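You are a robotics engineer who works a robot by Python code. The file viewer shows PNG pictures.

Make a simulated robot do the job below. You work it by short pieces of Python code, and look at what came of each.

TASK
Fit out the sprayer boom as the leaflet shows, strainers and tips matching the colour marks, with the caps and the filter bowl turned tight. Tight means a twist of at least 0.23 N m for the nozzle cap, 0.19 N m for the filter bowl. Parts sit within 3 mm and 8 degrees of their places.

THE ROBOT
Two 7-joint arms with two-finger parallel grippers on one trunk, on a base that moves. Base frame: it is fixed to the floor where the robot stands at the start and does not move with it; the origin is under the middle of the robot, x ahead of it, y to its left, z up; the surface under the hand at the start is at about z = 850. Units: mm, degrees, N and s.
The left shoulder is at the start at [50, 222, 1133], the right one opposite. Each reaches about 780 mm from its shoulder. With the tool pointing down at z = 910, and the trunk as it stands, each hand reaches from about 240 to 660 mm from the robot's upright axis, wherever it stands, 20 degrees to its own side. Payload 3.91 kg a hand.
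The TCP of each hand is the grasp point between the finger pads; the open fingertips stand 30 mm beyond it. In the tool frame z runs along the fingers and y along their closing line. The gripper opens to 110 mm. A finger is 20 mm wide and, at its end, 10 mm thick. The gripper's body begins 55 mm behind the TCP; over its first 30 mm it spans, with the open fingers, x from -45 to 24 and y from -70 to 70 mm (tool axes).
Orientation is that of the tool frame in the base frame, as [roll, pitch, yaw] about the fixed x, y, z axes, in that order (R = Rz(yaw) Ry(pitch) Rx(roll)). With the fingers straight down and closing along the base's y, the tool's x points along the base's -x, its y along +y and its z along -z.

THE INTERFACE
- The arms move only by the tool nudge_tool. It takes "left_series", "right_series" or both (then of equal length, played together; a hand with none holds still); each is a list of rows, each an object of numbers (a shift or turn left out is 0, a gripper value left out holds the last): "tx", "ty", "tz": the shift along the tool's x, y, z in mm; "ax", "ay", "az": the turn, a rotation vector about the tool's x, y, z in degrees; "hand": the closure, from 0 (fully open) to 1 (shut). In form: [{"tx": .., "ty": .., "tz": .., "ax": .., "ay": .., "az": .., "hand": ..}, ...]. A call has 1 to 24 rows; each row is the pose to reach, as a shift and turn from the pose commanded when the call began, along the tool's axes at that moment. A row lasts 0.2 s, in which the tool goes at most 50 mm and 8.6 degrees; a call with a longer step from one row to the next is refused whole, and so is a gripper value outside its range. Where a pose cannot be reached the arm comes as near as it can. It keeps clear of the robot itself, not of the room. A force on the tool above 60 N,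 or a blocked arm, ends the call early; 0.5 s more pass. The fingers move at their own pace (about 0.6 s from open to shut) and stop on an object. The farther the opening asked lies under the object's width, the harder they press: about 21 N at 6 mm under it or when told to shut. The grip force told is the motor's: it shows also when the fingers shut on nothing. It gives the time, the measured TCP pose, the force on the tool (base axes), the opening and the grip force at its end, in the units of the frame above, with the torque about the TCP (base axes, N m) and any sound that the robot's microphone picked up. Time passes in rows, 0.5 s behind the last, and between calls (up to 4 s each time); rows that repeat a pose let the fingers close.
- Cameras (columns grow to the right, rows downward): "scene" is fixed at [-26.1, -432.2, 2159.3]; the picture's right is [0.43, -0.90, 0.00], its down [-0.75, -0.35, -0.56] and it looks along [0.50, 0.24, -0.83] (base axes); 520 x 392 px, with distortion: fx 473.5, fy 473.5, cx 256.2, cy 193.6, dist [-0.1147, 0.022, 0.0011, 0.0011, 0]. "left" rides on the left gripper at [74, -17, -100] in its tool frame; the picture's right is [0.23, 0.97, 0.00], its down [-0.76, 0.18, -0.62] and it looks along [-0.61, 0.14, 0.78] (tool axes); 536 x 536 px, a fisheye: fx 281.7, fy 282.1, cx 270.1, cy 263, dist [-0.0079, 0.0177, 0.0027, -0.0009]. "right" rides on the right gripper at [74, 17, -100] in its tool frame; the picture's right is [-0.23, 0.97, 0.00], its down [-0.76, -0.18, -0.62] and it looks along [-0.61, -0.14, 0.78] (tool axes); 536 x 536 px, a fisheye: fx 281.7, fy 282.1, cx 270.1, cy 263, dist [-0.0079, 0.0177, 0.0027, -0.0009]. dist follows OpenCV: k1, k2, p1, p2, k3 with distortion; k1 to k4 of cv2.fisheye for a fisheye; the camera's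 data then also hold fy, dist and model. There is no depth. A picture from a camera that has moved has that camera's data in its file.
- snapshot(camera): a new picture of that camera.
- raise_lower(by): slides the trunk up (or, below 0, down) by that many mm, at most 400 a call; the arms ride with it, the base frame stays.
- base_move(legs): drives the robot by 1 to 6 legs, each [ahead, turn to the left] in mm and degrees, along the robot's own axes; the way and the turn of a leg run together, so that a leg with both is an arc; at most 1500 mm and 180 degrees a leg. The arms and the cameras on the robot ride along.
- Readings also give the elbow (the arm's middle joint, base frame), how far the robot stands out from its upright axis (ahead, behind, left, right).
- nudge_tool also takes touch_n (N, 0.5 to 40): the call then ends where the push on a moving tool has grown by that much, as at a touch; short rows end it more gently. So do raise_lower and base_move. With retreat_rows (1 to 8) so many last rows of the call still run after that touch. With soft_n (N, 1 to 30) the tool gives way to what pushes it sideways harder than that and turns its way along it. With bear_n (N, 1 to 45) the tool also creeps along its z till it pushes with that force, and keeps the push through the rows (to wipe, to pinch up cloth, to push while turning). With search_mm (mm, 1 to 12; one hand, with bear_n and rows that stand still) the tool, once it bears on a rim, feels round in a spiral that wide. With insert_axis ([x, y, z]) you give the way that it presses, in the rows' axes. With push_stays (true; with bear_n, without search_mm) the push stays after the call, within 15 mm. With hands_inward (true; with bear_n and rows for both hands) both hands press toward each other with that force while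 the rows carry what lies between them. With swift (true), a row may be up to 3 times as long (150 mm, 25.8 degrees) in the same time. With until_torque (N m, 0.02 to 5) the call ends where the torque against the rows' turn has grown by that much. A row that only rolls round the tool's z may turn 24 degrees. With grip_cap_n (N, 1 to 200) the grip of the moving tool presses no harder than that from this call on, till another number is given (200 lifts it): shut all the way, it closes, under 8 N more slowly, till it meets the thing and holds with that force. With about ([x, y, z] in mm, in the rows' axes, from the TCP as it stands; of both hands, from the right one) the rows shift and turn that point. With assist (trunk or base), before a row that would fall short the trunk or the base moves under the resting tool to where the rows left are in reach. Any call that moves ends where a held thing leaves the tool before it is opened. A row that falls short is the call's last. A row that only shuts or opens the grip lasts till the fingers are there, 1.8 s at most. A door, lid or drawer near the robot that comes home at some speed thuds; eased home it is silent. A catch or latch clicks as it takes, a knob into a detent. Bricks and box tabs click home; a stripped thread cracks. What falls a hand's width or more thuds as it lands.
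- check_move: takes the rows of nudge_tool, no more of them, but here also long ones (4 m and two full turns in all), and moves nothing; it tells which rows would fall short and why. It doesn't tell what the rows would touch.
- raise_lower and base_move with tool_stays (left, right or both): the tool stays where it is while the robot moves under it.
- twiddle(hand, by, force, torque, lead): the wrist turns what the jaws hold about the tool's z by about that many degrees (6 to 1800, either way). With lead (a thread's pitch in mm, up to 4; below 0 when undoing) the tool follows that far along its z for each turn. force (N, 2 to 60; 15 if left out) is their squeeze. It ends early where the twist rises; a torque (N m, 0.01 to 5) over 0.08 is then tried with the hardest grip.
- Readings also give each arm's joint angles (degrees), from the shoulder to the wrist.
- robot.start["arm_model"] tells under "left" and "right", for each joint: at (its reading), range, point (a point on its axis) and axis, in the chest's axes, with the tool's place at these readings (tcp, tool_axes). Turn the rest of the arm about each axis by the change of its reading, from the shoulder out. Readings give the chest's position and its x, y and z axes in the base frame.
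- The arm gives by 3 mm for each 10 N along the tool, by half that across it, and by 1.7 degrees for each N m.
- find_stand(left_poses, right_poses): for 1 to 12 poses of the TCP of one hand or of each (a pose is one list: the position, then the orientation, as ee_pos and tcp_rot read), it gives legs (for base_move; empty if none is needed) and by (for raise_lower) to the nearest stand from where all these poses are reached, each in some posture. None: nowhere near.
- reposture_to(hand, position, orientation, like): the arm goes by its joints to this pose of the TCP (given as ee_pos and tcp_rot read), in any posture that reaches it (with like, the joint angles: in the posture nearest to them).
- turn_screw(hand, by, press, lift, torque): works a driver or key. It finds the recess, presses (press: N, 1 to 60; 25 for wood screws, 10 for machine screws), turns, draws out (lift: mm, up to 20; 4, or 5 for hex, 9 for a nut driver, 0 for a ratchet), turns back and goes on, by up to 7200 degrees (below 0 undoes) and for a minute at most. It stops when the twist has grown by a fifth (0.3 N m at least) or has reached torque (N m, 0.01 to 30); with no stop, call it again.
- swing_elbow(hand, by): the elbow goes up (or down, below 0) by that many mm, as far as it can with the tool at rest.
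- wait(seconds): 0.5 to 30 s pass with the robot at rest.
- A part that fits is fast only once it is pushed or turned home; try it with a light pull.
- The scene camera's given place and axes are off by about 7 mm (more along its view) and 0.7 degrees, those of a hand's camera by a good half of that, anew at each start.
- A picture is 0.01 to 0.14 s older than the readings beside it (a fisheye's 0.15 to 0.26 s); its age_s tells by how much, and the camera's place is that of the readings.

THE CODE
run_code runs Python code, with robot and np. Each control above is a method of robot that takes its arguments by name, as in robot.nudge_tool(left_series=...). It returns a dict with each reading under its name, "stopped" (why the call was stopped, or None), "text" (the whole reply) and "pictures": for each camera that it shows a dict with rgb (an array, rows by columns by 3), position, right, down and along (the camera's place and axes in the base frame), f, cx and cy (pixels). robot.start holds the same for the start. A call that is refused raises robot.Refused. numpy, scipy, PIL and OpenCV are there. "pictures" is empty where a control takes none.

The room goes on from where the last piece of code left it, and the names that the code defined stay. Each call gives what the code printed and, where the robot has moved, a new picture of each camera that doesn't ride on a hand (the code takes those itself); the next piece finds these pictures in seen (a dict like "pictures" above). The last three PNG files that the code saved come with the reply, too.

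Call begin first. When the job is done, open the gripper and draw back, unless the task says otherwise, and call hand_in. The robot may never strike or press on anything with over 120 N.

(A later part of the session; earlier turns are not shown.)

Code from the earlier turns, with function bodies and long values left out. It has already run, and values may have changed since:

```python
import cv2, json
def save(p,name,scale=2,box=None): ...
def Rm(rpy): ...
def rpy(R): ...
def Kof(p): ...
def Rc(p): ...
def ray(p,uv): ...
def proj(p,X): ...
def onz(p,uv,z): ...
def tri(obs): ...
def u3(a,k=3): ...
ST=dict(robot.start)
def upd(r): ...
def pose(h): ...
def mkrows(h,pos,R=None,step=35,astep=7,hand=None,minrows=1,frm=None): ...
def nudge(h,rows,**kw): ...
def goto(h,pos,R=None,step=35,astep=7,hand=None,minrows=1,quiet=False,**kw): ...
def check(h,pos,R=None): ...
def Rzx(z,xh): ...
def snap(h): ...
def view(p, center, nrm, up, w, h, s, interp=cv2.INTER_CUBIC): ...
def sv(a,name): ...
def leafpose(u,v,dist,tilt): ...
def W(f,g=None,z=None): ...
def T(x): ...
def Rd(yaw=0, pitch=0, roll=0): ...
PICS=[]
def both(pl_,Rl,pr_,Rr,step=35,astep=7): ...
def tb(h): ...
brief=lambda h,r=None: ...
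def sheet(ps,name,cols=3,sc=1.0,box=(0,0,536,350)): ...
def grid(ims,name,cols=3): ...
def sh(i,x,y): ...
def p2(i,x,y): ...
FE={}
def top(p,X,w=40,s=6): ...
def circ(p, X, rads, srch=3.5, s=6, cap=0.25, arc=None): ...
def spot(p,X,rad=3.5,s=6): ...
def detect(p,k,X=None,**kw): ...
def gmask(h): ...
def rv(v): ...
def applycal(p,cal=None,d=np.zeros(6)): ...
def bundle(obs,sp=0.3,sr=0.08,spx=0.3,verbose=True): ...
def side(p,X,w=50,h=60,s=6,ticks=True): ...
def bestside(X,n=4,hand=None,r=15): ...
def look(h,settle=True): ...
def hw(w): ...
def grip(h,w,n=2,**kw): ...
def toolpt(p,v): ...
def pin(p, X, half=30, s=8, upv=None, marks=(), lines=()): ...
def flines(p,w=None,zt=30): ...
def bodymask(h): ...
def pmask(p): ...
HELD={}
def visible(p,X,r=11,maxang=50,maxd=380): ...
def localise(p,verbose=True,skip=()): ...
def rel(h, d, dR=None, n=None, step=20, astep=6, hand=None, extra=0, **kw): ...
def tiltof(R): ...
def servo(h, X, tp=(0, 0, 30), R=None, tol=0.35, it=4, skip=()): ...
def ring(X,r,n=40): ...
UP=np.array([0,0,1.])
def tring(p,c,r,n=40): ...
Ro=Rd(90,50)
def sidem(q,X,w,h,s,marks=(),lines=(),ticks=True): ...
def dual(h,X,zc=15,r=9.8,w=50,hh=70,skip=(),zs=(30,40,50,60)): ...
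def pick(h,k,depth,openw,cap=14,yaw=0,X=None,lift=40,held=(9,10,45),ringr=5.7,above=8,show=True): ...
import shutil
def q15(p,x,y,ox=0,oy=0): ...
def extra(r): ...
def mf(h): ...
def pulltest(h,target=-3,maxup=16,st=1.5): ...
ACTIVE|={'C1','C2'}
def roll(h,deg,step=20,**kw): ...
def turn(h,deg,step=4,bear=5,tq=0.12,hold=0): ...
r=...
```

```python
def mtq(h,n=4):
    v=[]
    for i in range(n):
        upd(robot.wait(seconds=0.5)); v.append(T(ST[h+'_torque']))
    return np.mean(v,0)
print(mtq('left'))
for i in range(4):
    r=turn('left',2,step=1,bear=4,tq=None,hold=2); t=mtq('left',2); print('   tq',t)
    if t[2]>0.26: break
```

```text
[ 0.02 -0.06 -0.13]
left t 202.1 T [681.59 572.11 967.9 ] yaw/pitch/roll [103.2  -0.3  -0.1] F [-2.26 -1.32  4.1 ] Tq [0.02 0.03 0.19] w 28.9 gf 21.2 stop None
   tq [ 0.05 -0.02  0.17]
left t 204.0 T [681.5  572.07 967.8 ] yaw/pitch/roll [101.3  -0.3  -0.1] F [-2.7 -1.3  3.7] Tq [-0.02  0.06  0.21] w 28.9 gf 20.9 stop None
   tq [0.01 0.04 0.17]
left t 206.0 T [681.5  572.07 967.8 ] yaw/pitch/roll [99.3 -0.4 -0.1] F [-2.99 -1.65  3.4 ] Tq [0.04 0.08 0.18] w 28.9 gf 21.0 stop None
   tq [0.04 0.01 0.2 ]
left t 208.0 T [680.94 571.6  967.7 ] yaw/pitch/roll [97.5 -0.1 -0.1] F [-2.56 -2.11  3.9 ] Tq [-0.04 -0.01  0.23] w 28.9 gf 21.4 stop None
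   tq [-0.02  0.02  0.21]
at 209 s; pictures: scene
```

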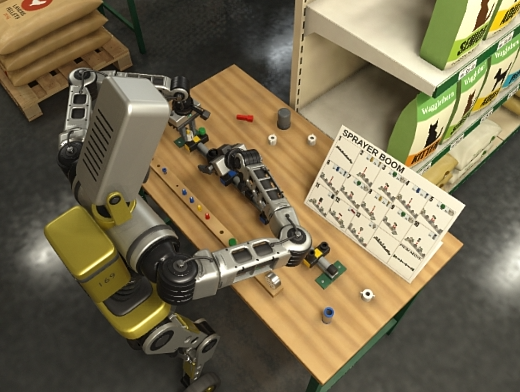

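```python
for i in range(8):
    r=turn('left',2.5,step=1,bear=4,tq=None,hold=2); t=mtq('left',3); print('   tq',t)
    if t[2]>0.31: break
p=look('left'); save(p,'l.png',1.5)
```

```text
left t 210.2 T [680.94 571.6  967.6 ] yaw/pitch/roll [94.8 -0.4 -0. ] F [-3.   -1.87  4.6 ] Tq [0.01 0.05 0.2 ] w 28.9 gf 21.2 stop None
   tq [ 0.02 -0.02  0.2 ]
left t 212.9 T [680.89 571.47 967.5 ] yaw/pitch/roll [92.3 -0.2  0.1] F [-2.24 -1.86  3.7 ] Tq [-0.02  0.05  0.23] w 28.9 gf 21.2 stop None
   tq [-0.02  0.04  0.2 ]
left t 215.6 T [680.85 571.56 967.4 ] yaw/pitch/roll [89.9 -0.4  0.1] F [-3.3  -1.68  2.7 ] Tq [0.   0.07 0.25] w 28.8 gf 20.8 stop None
   tq [ 0.01 -0.04  0.14]
left t 218.3 T [680.84 571.34 967.2 ] yaw/pitch/roll [87.1 -0.3  0.2] F [-2.5  -1.76  3.4 ] Tq [0.05 0.06 0.09] w 28.7 gf 20.4 stop None
   tq [0.02 0.14 0.09]
left t 221.1 T [680.8  571.43 967.2 ] yaw/pitch/roll [84.8 -0.3  0.2] F [-3.1  -1.15  2.9 ] Tq [-0.01  0.02  0.21] w 28.6 gf 20.2 stop None
   tq [0.04 0.01 0.18]
left t 223.7 T [680.74 571.07 967.4 ] yaw/pitch/roll [82.5 -0.3  0.2] F [-4.03 -1.78  3.6 ] Tq [-0.02  0.04  0.24] w 28.6 gf 20.7 stop None
   tq [-0.01 -0.05  0.15]
left t 226.4 T [680.69 570.94 967.3 ] yaw/pitch/roll [79.9 -0.4  0.1] F [-3.06 -1.24  3.2 ] Tq [0.   0.02 0.17] w 28.6 gf 20.4 stop None
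   tq [-0.01  0.02  0.18]
left t 229.1 T [680.56 571.21 967.3 ] yaw/pitch/roll [77.5 -0.5 -0. ] F [-3.72  0.    3.3 ] Tq [0.02 0.05 0.32] w 28.8 gf 20.2 stop None
   tq [0.02 0.05 0.27]
at 231 s; pictures: scene, l.png
```

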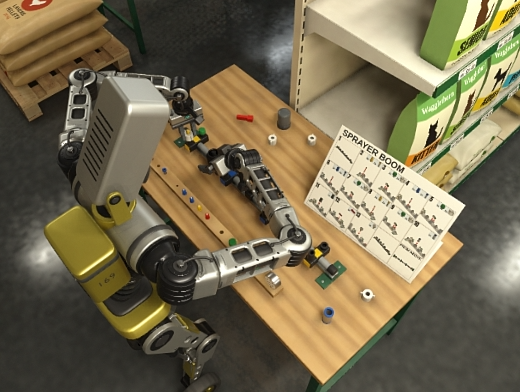

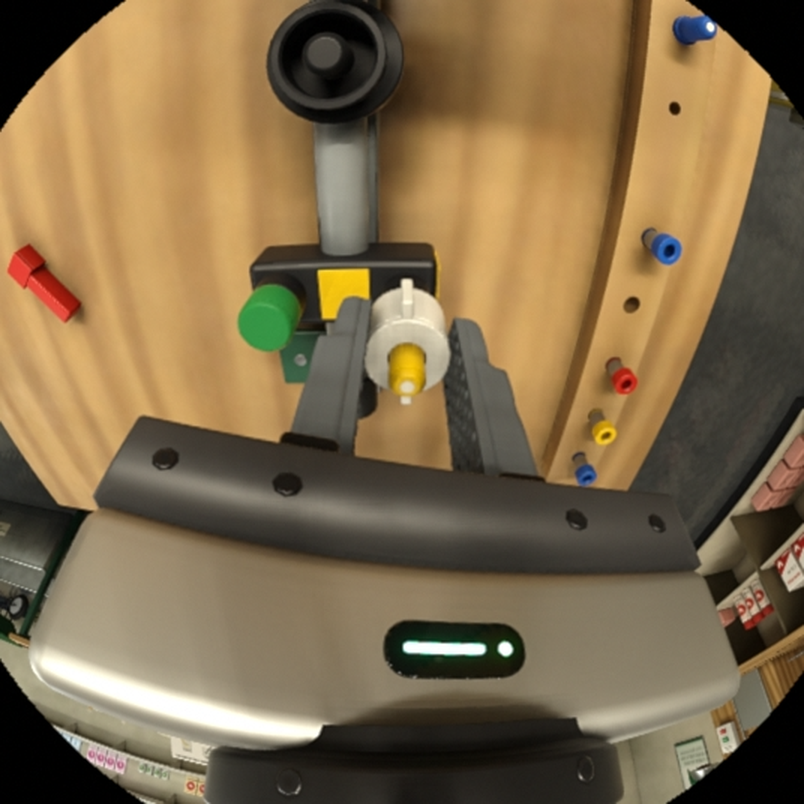

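```python
def toolview(p,z,w=56,s=8):
    im=view(p,toolpt(p,[0,0,z])[0],-p['R2'][:,2],-p['R2'][:,0],w,w,s).copy(); c=int(w*s/2)
    cv2.line(im,(c,0),(c,2*c),(255,0,255),1);cv2.line(im,(0,c),(2*c,c),(255,0,255),1); return im
ps=[x for x in PICS if x['hand']=='left'][-3:]
grid([toolview(x,13) for x in ps],'a.png',3)
```

```text
at 231 s; pictures: a.png
```

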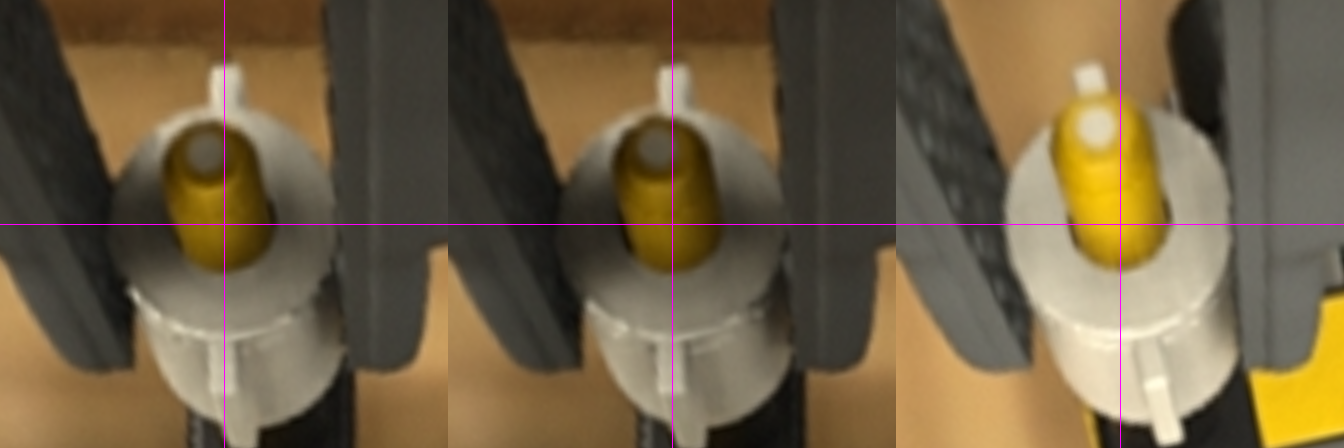

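```python
def wingang(p,z=14.5,show=None):
    # angle of the near wing in the tool frame (positive: cap lags behind a clockwise hand), from a polar profile
    im=view(p,toolpt(p,[0,0,z])[0],-p['R2'][:,2],-p['R2'][:,0],56,56,8)
    return im
grip('left',35,n=2)
r=turn('left',26,step=6,bear=None,tq=0.1)
grip('left',0,n=2)
ims=[toolview(look('left'),14)]
for i in range(8):
    r=turn('left',2.5,step=1,bear=None,tq=None,hold=2); t=mtq('left',3); print('   tq',t)
    ims.append(toolview(look('left',False),14))
    if t[2]>0.32: break
grid(ims,'a.png',3)
```

```text
left t 233.5 T [681.23 571.18 964.  ] yaw/pitch/roll [50.5 -0.4  0.1] F [ 1.24 -0.33  0.8 ] Tq [0.04 0.01 0.01] w 34.6 gf 0.1 stop None
left t 235.8 T [681.21 572.48 964.  ] yaw/pitch/roll [49.  -0.5  0.3] F [-4.13  0.69 -0.5 ] Tq [-0.    0.01  0.32] w 29.0 gf 20.4 stop None
   tq [-0.05 -0.02  0.31]
left t 238.4 T [681.17 572.57 964.  ] yaw/pitch/roll [46.6 -0.2  0.1] F [-4.73  1.3   0.1 ] Tq [-0.01  0.05  0.31] w 29.0 gf 20.9 stop None
   tq [-0.02  0.02  0.29]
left t 241.0 T [681.26 572.61 964.  ] yaw/pitch/roll [43.9 -0.4  0. ] F [-4.46  0.44 -0.5 ] Tq [-0.03 -0.07  0.19] w 28.8 gf 21.1 stop None
   tq [-0.05 -0.02  0.19]
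left t 243.6 T [681.22 572.71 964.  ] yaw/pitch/roll [41.5 -0.6  0. ] F [-3.41  1.78 -0.2 ] Tq [0.01 0.05 0.29] w 28.9 gf 20.8 stop None
   tq [-0.03  0.    0.26]
left t 246.2 T [681.35 572.65 964.  ] yaw/pitch/roll [39.5 -0.1  0.1] F [-2.77  2.06 -0.1 ] Tq [ 0.01 -0.02  0.49] w 29.0 gf 21.5 stop None
   tq [-0.01  0.01  0.48]
at 248 s; pictures: scene, a.png
```

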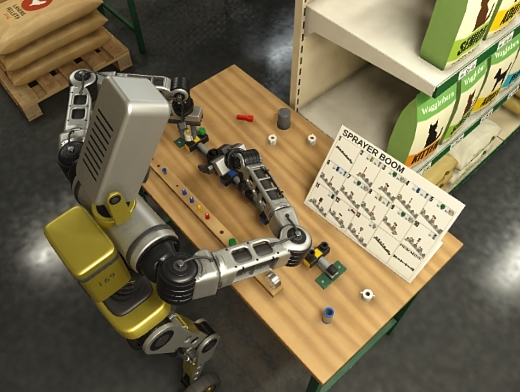

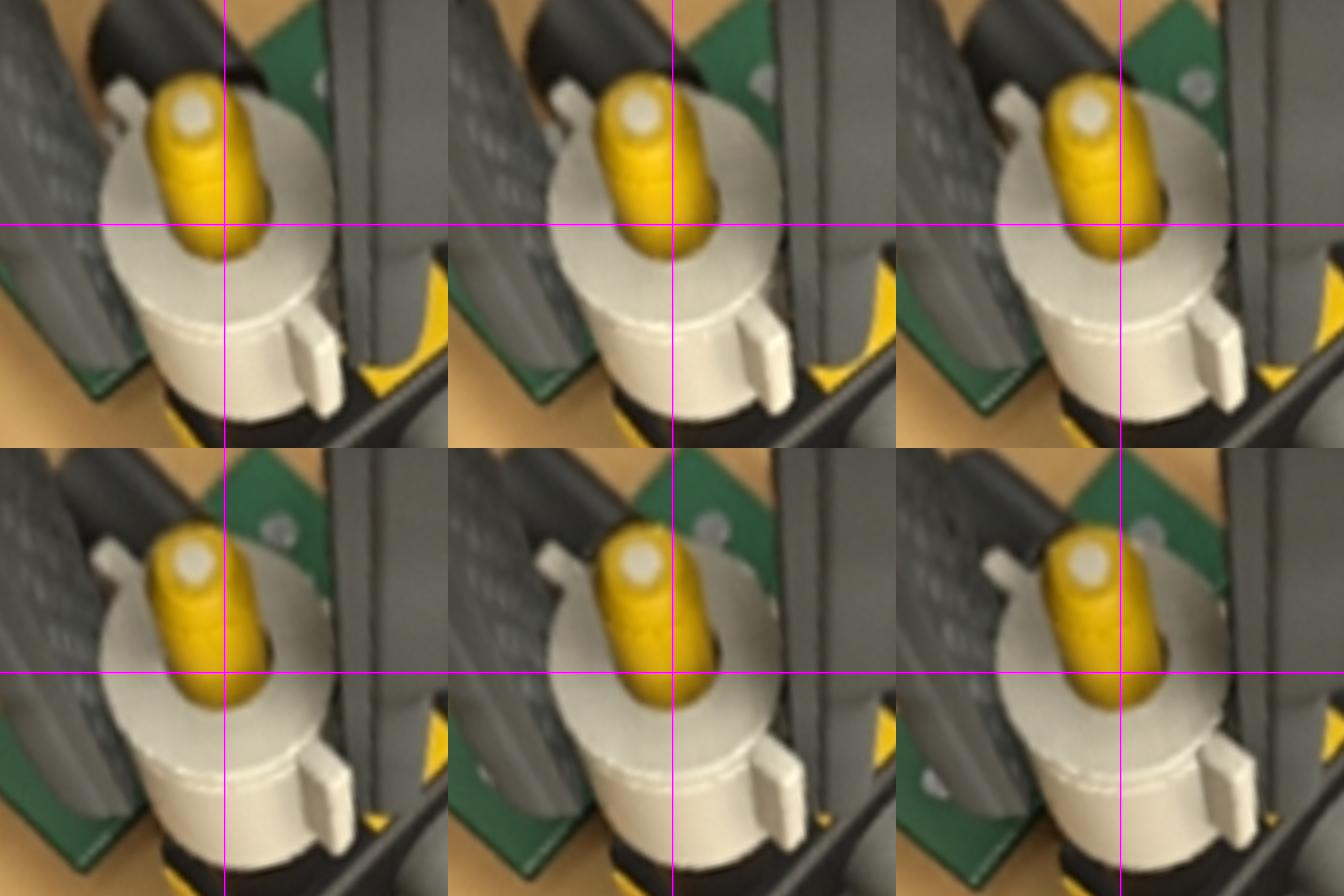

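```python
grip('left',50,n=2); HELD.pop('left'); tb('left')
rel('left',[0,0,50],step=10)
goto('left',W(660,540,1040),Rd(0))
goto('right',W(668,430,1005),Ro)
p,q=dual('left',FE['N1']+UP*10,r=15,zc=0)
```

```text
left t 248.5 T [681.37 572.12 965.  ] yaw/pitch/roll [38.5 -0.2 -0.1] F [ 0.08 -0.18  0.2 ] Tq [-0.01 -0.04 -0.05] w 50.1 gf 0.1 stop None
left t 251.7 T [ 659.82  540.43 1040.5 ] yaw/pitch/roll [-0.2  0.1  0.1] F [ 0.9   0.18 -0.4 ] Tq [-0.01 -0.    0.  ] w 50.1 gf 0.1 stop None
right t 252.6 T [ 668.72  430.8  1004.3 ] yaw/pitch/roll [90.2 50.1 -0.3] F [-0.46 -0.2   0.  ] Tq [0.01 0.   0.02] w 109.8 gf 0.1 stop None
 loc ['GP', 'N2', 'P2', 'S1', 'S2', 'S3', 'S5', 'T2', 'T3', 'T4'] d [ 0.46  0.58  0.12  0.03 -0.01  0.03] rms 0.14 tcp [ 660.48  540.35 1039.47] read-tcp [-0.63 -0.46  1.53]
tip-target [-20.94 -32.14  61.73] tilt [-0.21  0.03  0.1 ]
at 253 s; pictures: scene, a.png
```

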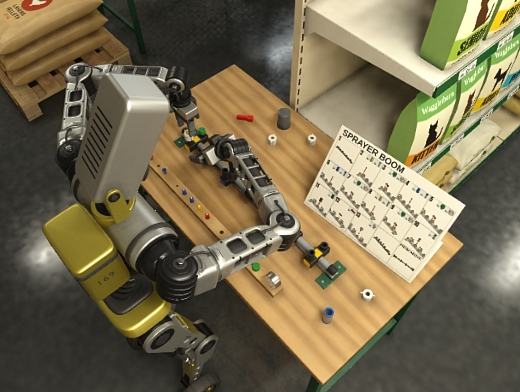

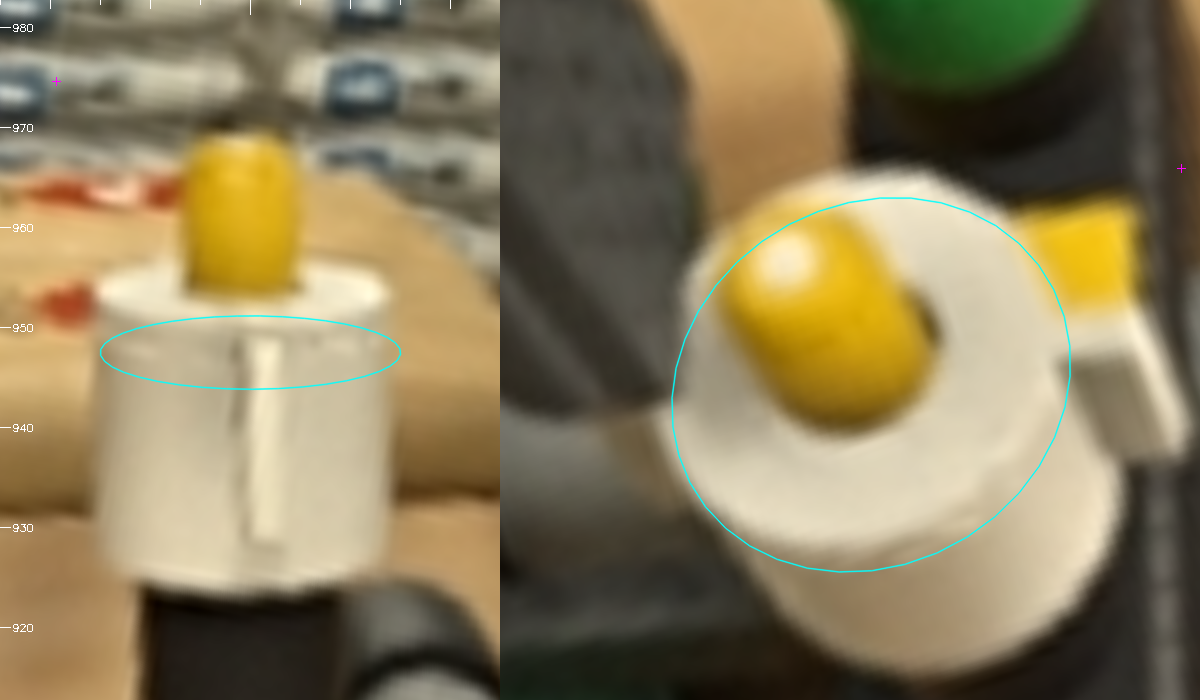

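```python
def park_right(): goto('right',W(640,100,1060),Ro,quiet=True)
def observe(X,dz=62):
    t=T(X); goto('right',W(t[0]-13,t[1]-105,max(t[2]+dz,1000)),Ro,quiet=True)
def over(h,X,tz,gap=3,inh=None,yaw=0,safe=1045):
    # carry the held part (lowest point at tool z = tz) to gap over X
    p0,_=pose(h); R=Rd(yaw)
    if p0[2]<safe-5: rel(h,[0,0,safe-p0[2]],step=25)
    goto(h,np.r_[X[:2],safe],R,quiet=True)
    goto(h,X+UP*(tz+gap+12),R,step=20,quiet=True)
    tp=np.array([0 if inh is None else inh[0],0,tz])
    p=localise(look(h),verbose=False); e=T(X+UP*gap-toolpt(p,tp)[0]); dR=R@p['R2'].T
    print(' n',len(p['obs']),'corr',e,'tilt',tiltof(p['R2']))
    r=rel(h,e,step=4,touch_n=3)
    if r['stopped']: tb(h)
park_right()
inh=pick('left','S5',7,27,held=(9,20,60),ringr=7.6)
over('left',FE['N2'],60,inh=inh)
observe(FE['N2'])
p,q=dual('left',FE['N2'])
```

```text
servo 0 n 5 err [-0.93 -0.56  1.74] ang 0.20 read-tcp [-0.2   0.49 -0.05]
 servo 1 n 6 err [-0.43  0.32 -0.58] ang 0.14 read-tcp [-0.67  0.12  1.23]
in hand [-0.86  0.3  22.53]
left t 262.8 T [547.61 545.8  913.2 ] yaw/pitch/roll [-0.2  0.1 -0. ] F [-0.64  0.7   0.7 ] Tq [-0.   -0.02  0.01] w 14.3 gf 12.6 stop None
left t 264.6 T [547.97 545.74 953.  ] yaw/pitch/roll [-0.2  0.1 -0. ] F [-0.04  0.09  0.2 ] Tq [-0.03 -0.01 -0.01] w 14.3 gf 13.6 stop None
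 n 5 corr [ -0.81  -0.77 -10.84] tilt [-0.14  0.18 -0.18]
 loc ['GP', 'N3', 'P3', 'T2', 'T3'] d [-0.5   0.03  0.32 -0.02  0.04  0.1 ] rms 0.29 tcp [ 678.14  372.89 1000.76] read-tcp [ 0.19 -0.05  0.34]
tip-target [-0.8   0.22 32.52] tilt [-0.16  0.2  -0.22]
at 273 s; pictures: scene, b.png, a.png
```

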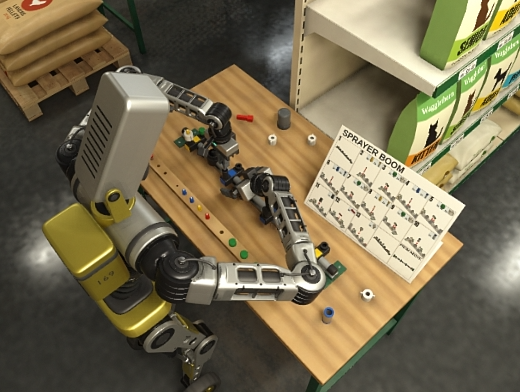

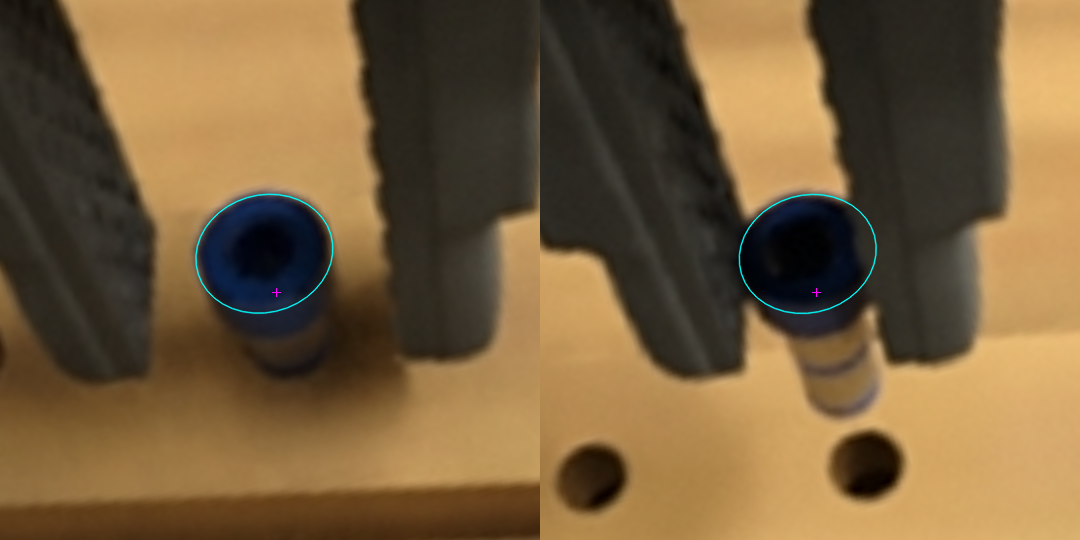

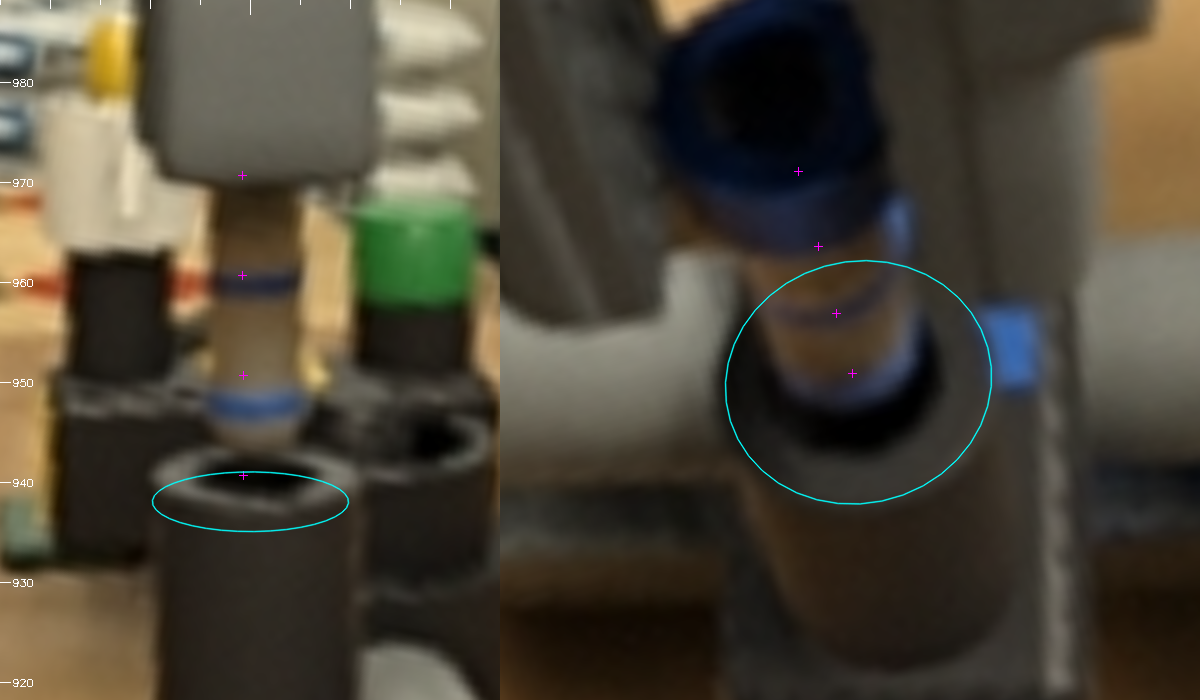

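```python
def insert(h,dist,zexp,openw,dxy=(0,0),step=2,touch=4,tol=1.8):
    r=rel(h,[dxy[0],dxy[1],-dist],step=step,touch_n=touch);tb(h)
    z=ST[h+'_ee_pos'][2]
    if abs(z-zexp)<tol:
        grip(h,openw,n=2); HELD.pop(h,None); rel(h,[0,0,35],step=8); return True
    print('NOT at depth',z,zexp); return False
ok=insert('left',35,969.8,27)
ACTIVE.discard('N2')
H2=FE['N2']+UP*9
p,q=dual('left',H2,r=7.6,zc=10)
```

```text
left t 277.0 T [677.82 371.52 969.8 ] yaw/pitch/roll [-0.1  0.2 -0.1] F [0.58 0.91 0.2 ] Tq [-0.    0.01  0.01] w 14.3 gf 13.3 stop stopped in row 18 (left hand): the force on the tool changed by as much as was asked; the commanded pose now lies on the row's line, as far along as the tool got
 loc ['GP', 'N3', 'P3', 'T2', 'T3'] d [ 0.25 -0.06  0.5  -0.03 -0.01 -0.  ] rms 0.32 tcp [ 678.32  372.77 1004.31] read-tcp [-0.36 -0.09  0.99]
tip-target [-0.64  0.08 27.06] tilt [ 0.35  0.16 -0.26]
at 280 s; pictures: scene, a.png
```

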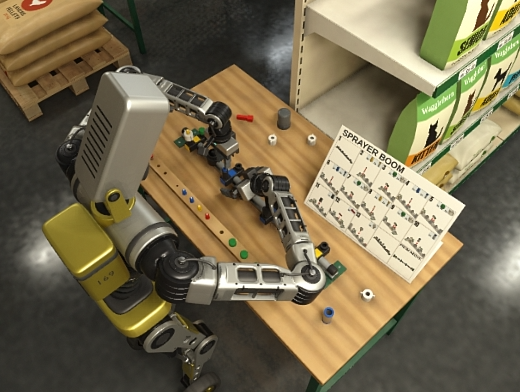

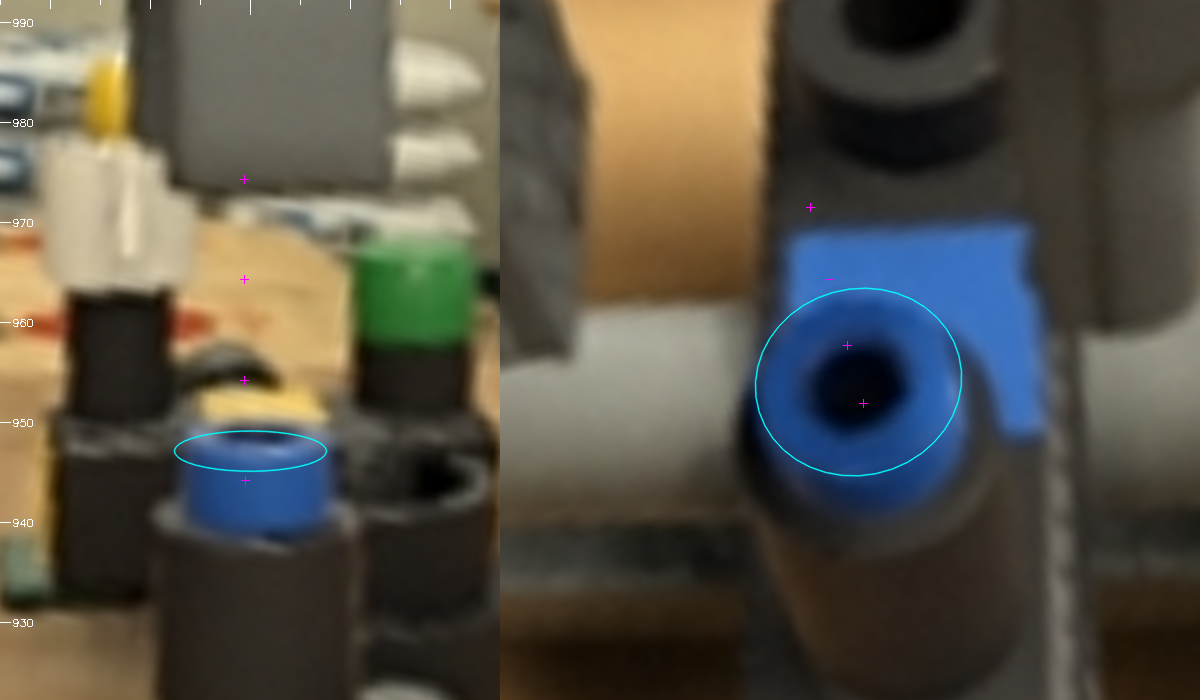

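```python
park_right()
inh=pick('left','T2',12,24)
over('left',H2,44,inh=inh)
observe(FE['N2'])
p,q=dual('left',H2,r=7.6,zc=10)
```

```text
servo 0 n 4 err [-0.85 -0.34  1.22] ang 0.10 read-tcp [-1.23 -0.89  0.09]
 servo 1 n 3 err [-0.15  0.1  -0.85] ang 0.15 read-tcp [-0.03 -0.83  0.72]
in hand [-0.29 -0.07 18.04]
left t 289.6 T [546.65 432.26 907.6 ] yaw/pitch/roll [-0.2 -0.   0.3] F [0.63 0.06 0.5 ] Tq [ 0.    0.   -0.06] w 11.0 gf 12.0 stop None
left t 291.4 T [546.5  431.86 949.4 ] yaw/pitch/roll [-0.2 -0.   0.3] F [0.91 0.4  0.1 ] Tq [ 0.02 -0.02  0.  ] w 11.0 gf 11.8 stop None
 n 4 corr [  2.02  -1.25 -12.75] tilt [-0.1  -0.04 -0.12]
 loc ['GP', 'N3', 'P3', 'T3'] d [-1.02  0.58 -0.51  0.03  0.03  0.02] rms 0.27 tcp [679.5  371.73 993.75] read-tcp [-0.32 -0.81  0.05]
tip-target [ 0.43 -0.89 16.5 ] tilt [-0.11 -0.05 -0.11]
at 299 s; pictures: scene, b.png, a.png
```

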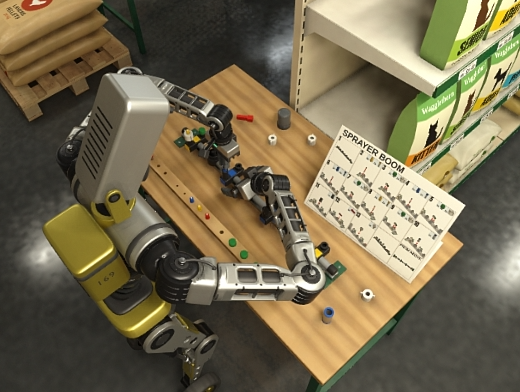

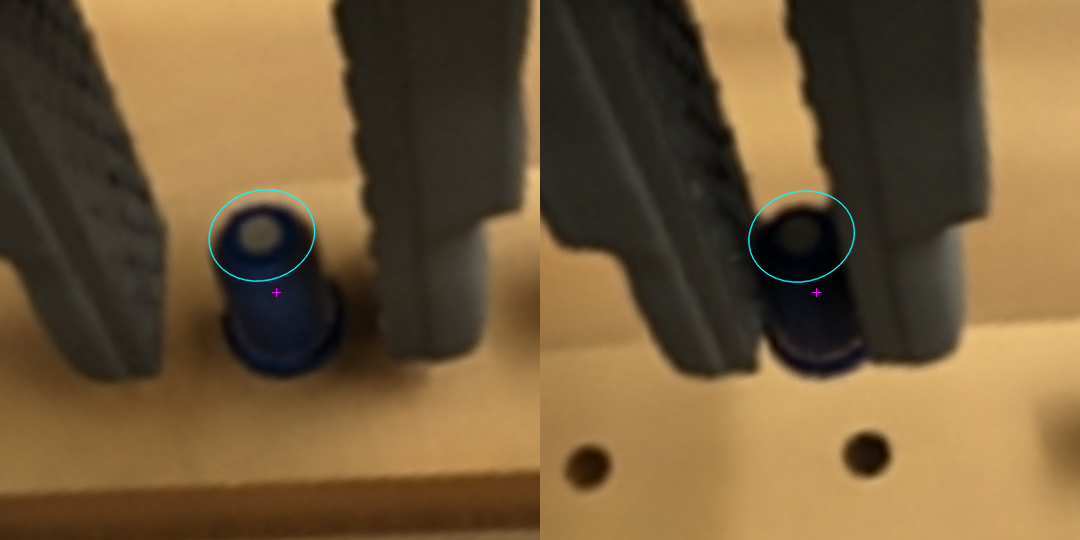

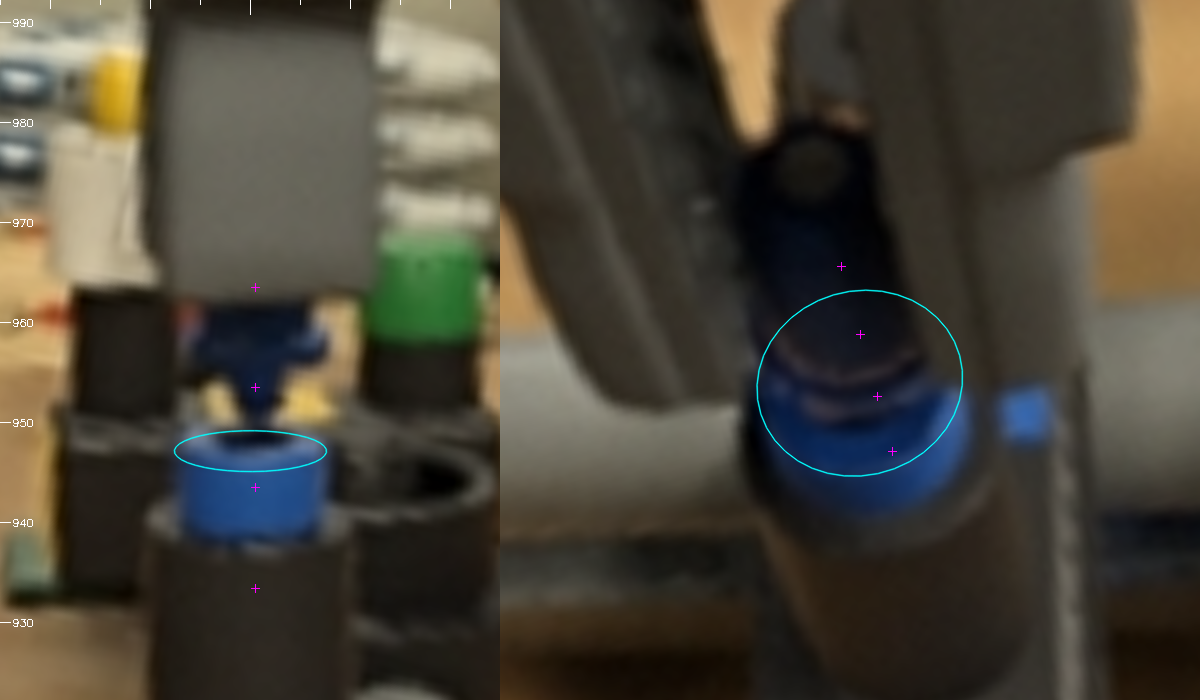

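```python
rel('left',[-0.5,0.6,-1],n=2)
ok=insert('left',11,986.3,24,step=1,touch=3)
p,q=dual('left',H2,r=7.6,zc=10)
```

```text
left t 302.3 T [678.89 371.56 986.  ] yaw/pitch/roll [-0.1 -0.  -0.1] F [-0.04  1.08 -0.4 ] Tq [-0.04  0.02 -0.01] w 11.0 gf 12.6 stop stopped in row 11 (left hand): the force on the tool changed by as much as was asked; the commanded pose now lies on the row's line, as far along as the tool got
 loc ['GP', 'N3', 'P3', 'T3'] d [-0.32 -0.    0.54 -0.02  0.   -0.07] rms 0.35 tcp [ 678.81  372.57 1020.26] read-tcp [-0.85  0.11  0.54]
tip-target [-0.26 -0.01 43.01] tilt [-0.08 -0.05 -0.05]
at 305 s; pictures: scene, a.png
```

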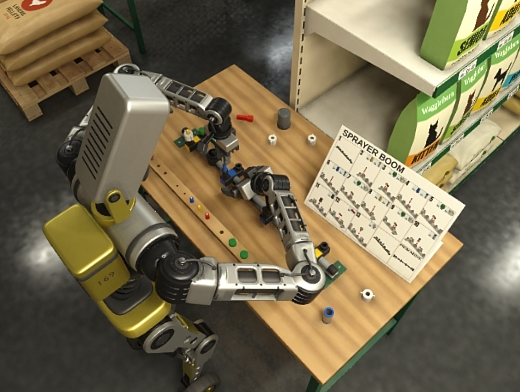

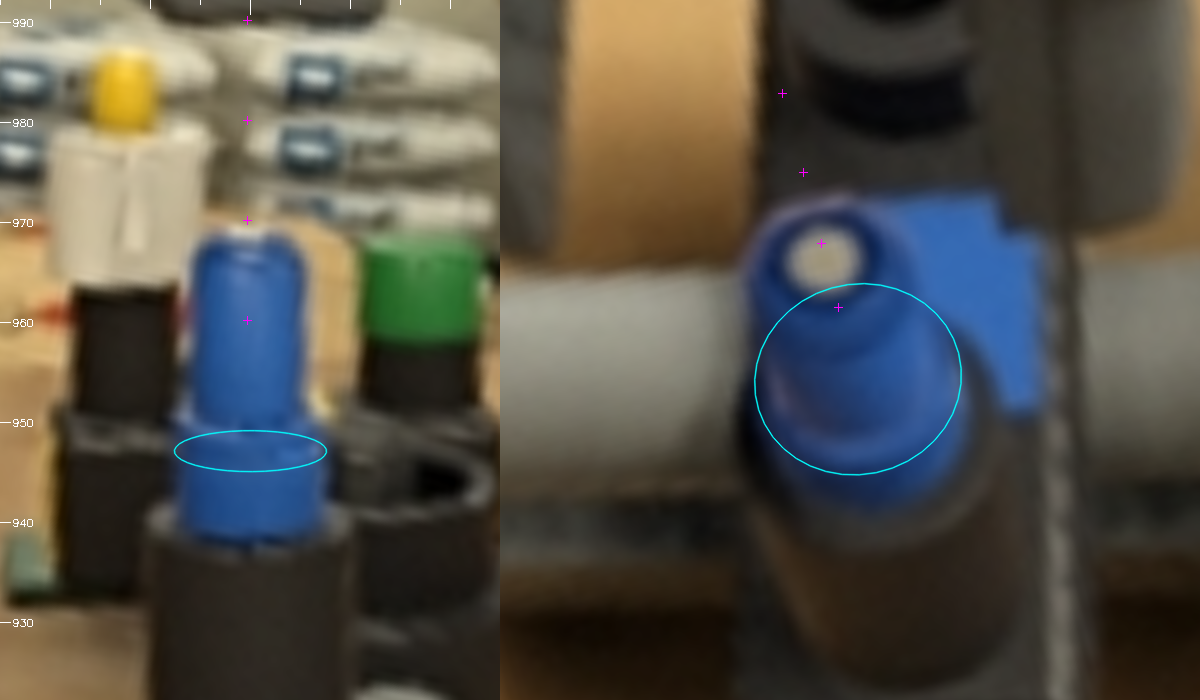

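```python
park_right(); goto('right',W(640,-70,1070),Rd(45,20),quiet=True)
rel('left',[0,0,25])
goto('left',W(560,200,1030),Rd(),hand=hw(38),quiet=True)
inh=pick('left','G2',13,38,cap=200,held=(13,12,48),ringr=11.8)
over('left',FE['P2'],45,inh=inh)
goto('right',W(700,100,1060),Ro,quiet=True)
observe(FE['P2'])
p,q=dual('left',FE['P2'],r=11.3,zc=15)
```

```text
servo 0 n 4 err [-0.01 -1.59 -1.04] ang 0.09 read-tcp [-0.16 -0.76 -1.88]
 servo 1 n 4 err [ 0.5  -1.02 -0.08] ang 0.09 read-tcp [-1.   -0.95 -0.62]
 servo 2 n 4 err [-0.15 -0.32 -0.08] ang 0.15 read-tcp [-0.   -1.01 -0.82]
in hand [-0.35  1.73 15.47]
left t 318.6 T [545.07 177.89 900.2 ] yaw/pitch/roll [-0.1 -0.  -0.1] F [0.33 0.25 0.1 ] Tq [0.01 0.02 0.01] w 22.8 gf 20.8 stop None
left t 320.4 T [546.   178.74 941.7 ] yaw/pitch/roll [-0.1 -0.  -0.2] F [ 0.17 -0.14 -0.1 ] Tq [0.02 0.03 0.01] w 22.8 gf 20.9 stop None
 n 2 corr [ -2.23  -0.03 -11.46] tilt [ 0.34 -0.04  0.03]
 loc ['GP'] d [ 0.65  0.56 -0.31  0.02 -0.02  0.  ] rms 0.07 tcp [735.22 372.92 963.03] read-tcp [-1.14  0.14  0.27]
tip-target [ 0.27  0.79 18.71] tilt [ 0.3  -0.11  0.02]
at 331 s; pictures: scene, b.png, a.png
```

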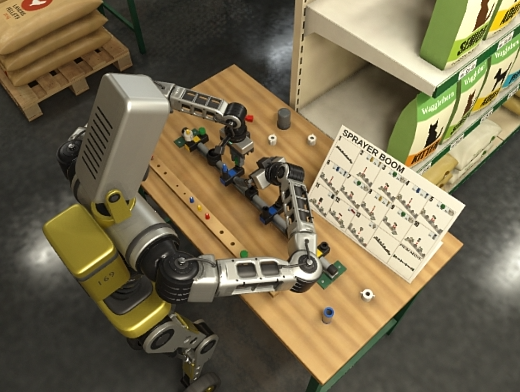

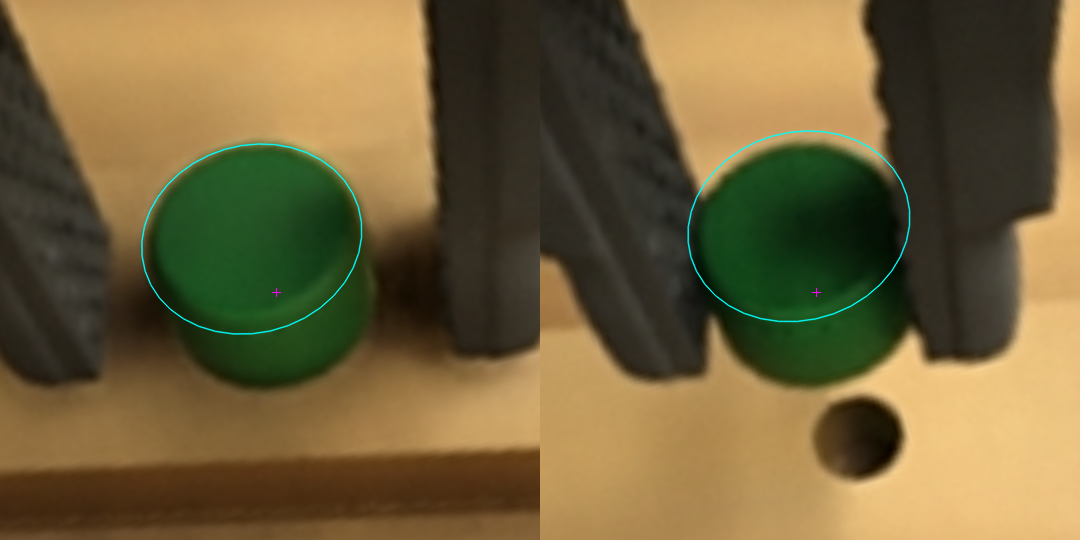

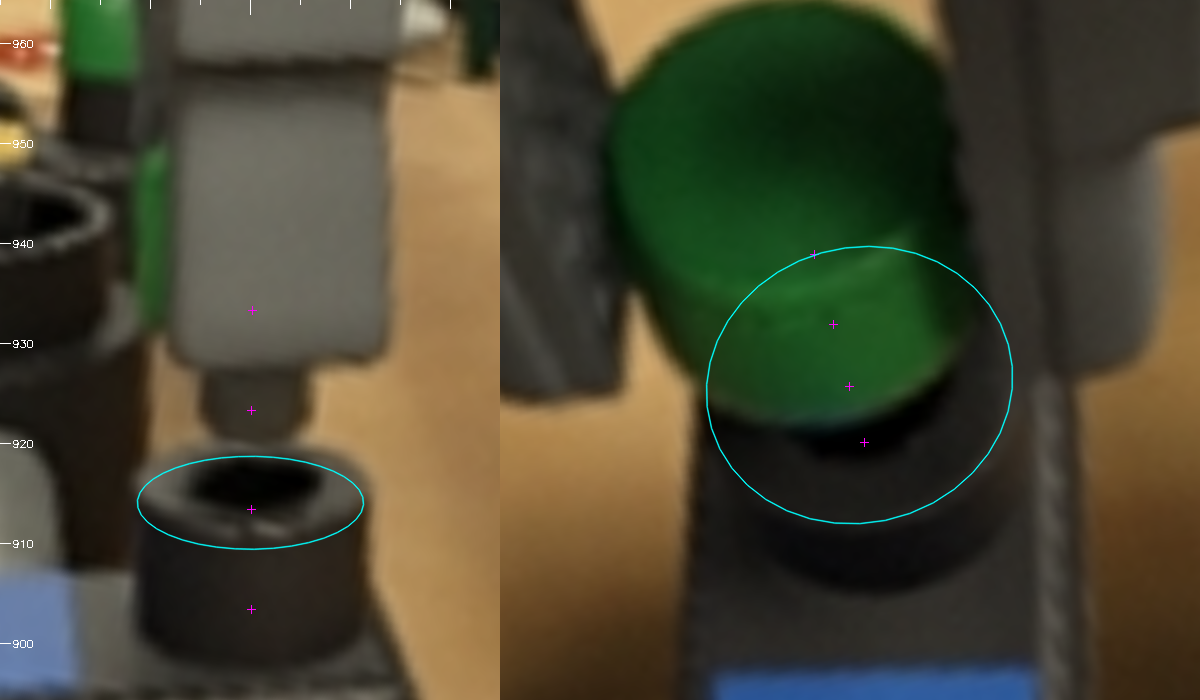

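```python
def snapin(h,dist,zexp,openw,dxy=(0,0),force=14,tol=2.5):
    if dxy!=(0,0): rel(h,[dxy[0],dxy[1],-1],n=2)
    r=rel(h,[0,0,-dist],step=1,touch_n=5);tb(h);extra(r)
    z=ST[h+'_ee_pos'][2]; heard='snap' in r['text']
    if abs(z-zexp)>tol and not heard: print('NOT at depth'); return False
    r=nudge(h,[{'tz':0}]*10,bear_n=force);tb(h);extra(r); heard|='snap' in r['text']
    if not heard: print('no snap'); return False
    rel(h,[0,0,4],n=3)
    f,dz=pulltest(h,target=-2.5)
    if dz>2.5: print('came out?'); return False
    rel(h,[0,0,-2],n=2); grip(h,openw,n=2); HELD.pop(h,None); rel(h,[0,0,35],step=8); return True
ok=snapin('left',18,952,38,dxy=(0,-0.6)); print(ok)
ACTIVE.discard('P2')
p,q=dual('left',FE['P2'],r=11.3,zc=15)
```

```text
left t 335.3 T [733.99 372.03 952.5 ] yaw/pitch/roll [ 0.4 -0.   0.1] F [ 0.45 -0.02 -0.1 ] Tq [-0.01 -0.02 -0.03] w 22.8 gf 21.4 stop stopped in row 13 (left hand): the force on the tool changed by as much as was asked; the commanded pose now lies on the row's line, as far along as the tool got
  >> stopped in row 13 (left hand): the force on the tool changed by as much as was asked; the commanded pose now lies on the row's line, as far along as the tool got
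left t 337.6 T [734.39 370.13 947.3 ] yaw/pitch/roll [ 0.4  0.1 -0. ] F [-3.9   1.67 15.3 ] Tq [ 0.03  0.13 -0.01] w 22.8 gf 21.3 stop None
  >> heard: snap
  up 1.5 F [-0.35  0.17  4.02] dz 0.0
  up 3.0 F [0.32 0.13 2.42] dz 0.0
  up 4.5 F [-1.25 -2.34 -1.77] dz 0.0
  up 6.0 F [-0.77 -2.64 -3.78] dz 0.0
True
 loc ['GP', 'P3'] d [ 0.25  0.16 -0.61  0.05 -0.02  0.01] rms 0.16 tcp [734.84 372.89 982.  ] read-tcp [-0.27 -1.69 -0.6 ]
tip-target [-0.05  0.81 37.68] tilt [ 0.3  -0.    0.12]
at 346 s; pictures: scene, a.png
```

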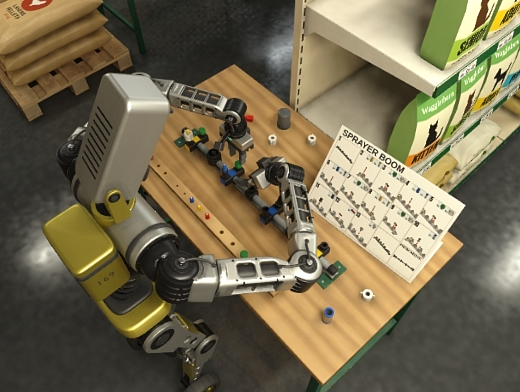

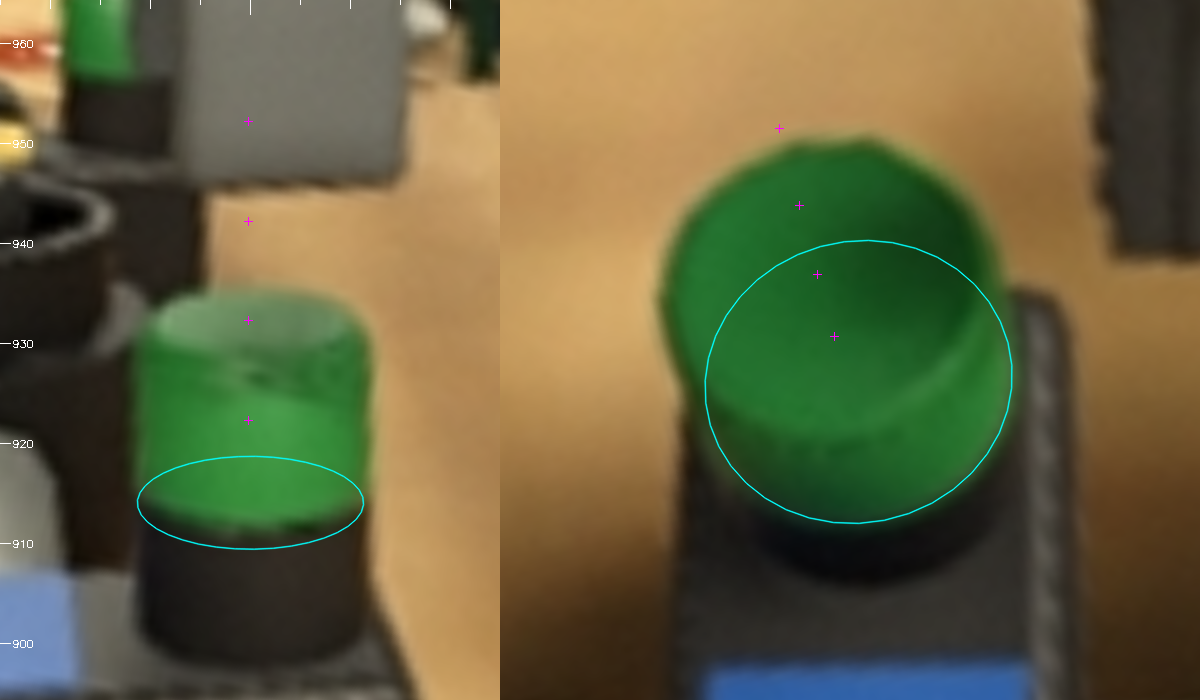

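```python
park_right()
rel('left',[0,0,50],step=25)
goto('left',W(840,420,1030),Rd(30),hand=hw(46))
print(check('left',FE['C2']+UP*60,Rd(30)));print(check('left',FE['C2']+UP*13,Rd(30)))
for nm,X,y in[('C2',FE['C2'],30),('C3',FE['C3'],35),('BOWL',W(1017,443,910),0),('LH',FE['LH'],35)]:
    r=robot.find_stand(left_poses=[[*map(float,X+UP*dz),*map(float,rpy(Rd(y)))] for dz in(13,70)])
    print(nm,r['text'])
print(ST['chest position'],ST['trunk travel left (down, up)'])
```

```text
left t 350.3 T [ 839.34  421.12 1029.4 ] yaw/pitch/roll [29.7 -0.   0. ] F [0.37 0.16 0.2 ] Tq [-0.01 -0.04  0.  ] w 45.8 gf 0.1 stop None
left hand would fall short: row 3, 4, 5, 6 (row 3: the arm is stretched; short by 12.0 mm and 0.0 degrees; no clear posture reaches the last pose from here; it does with the base 100.0 mm ahead and 0.0 to the left and the trunk moved by -150.0; with assist the robot looks for a place from which the rows are in reach)
left hand would fall short: row 3, 4, 5, 6 (row 3: the arm is stretched; short by 19.0 mm and 0.0 degrees; no clear posture reaches the last pose from here; it does with the base 100.0 mm ahead and 0.0 to the left and the trunk moved by -150.0; with assist the robot looks for a place from which the rows are in reach)
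C2 legs: [[0.0, -90.0], [-75.0, 0.0], [0.0, 30.0]]
by: -100.0
C3 legs: None
by: None
BOWL legs: [[0.0, -90.0], [-225.0, 0.0]]
by: -100.0
LH legs: [[0.0, -90.0], [-150.0, 0.0], [0.0, 30.0]]
by: -100.0
[327.9, 140.1, 1213.7] [-455.0, 27.0]
at 350 s; pictures: scene
```

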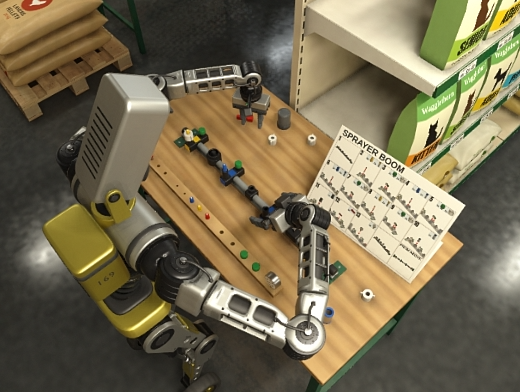

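```python
print(check('right',W(450,-120,1020),Rd(100,30)))
goto('right',W(560,-80,1050),Rd(100,30))
goto('right',W(450,-100,1000),Rd(100,35))
B1=look('right'); save(B1,'r.png'); print(ST['right_joint angles'])
```

```text
every row is in reach
right t 352.0 T [ 559.53  -78.92 1049.7 ] yaw/pitch/roll [100.1  30.3  -0.3] F [ 0.06 -0.63  0.1 ] Tq [-0.02 -0.01 -0.02] w 109.8 gf 0.1 stop None
right t 353.2 T [450.63 -98.64 998.9 ] yaw/pitch/roll [100.1  34.7  -0.4] F [ 0.17 -0.14 -0.7 ] Tq [ 0.    0.   -0.02] w 109.8 gf 0.0 stop None
[58.3, 115.3, -81.1, 125.5, 126.6, -69.3, -102.6]
at 354 s; pictures: scene, r.png
```

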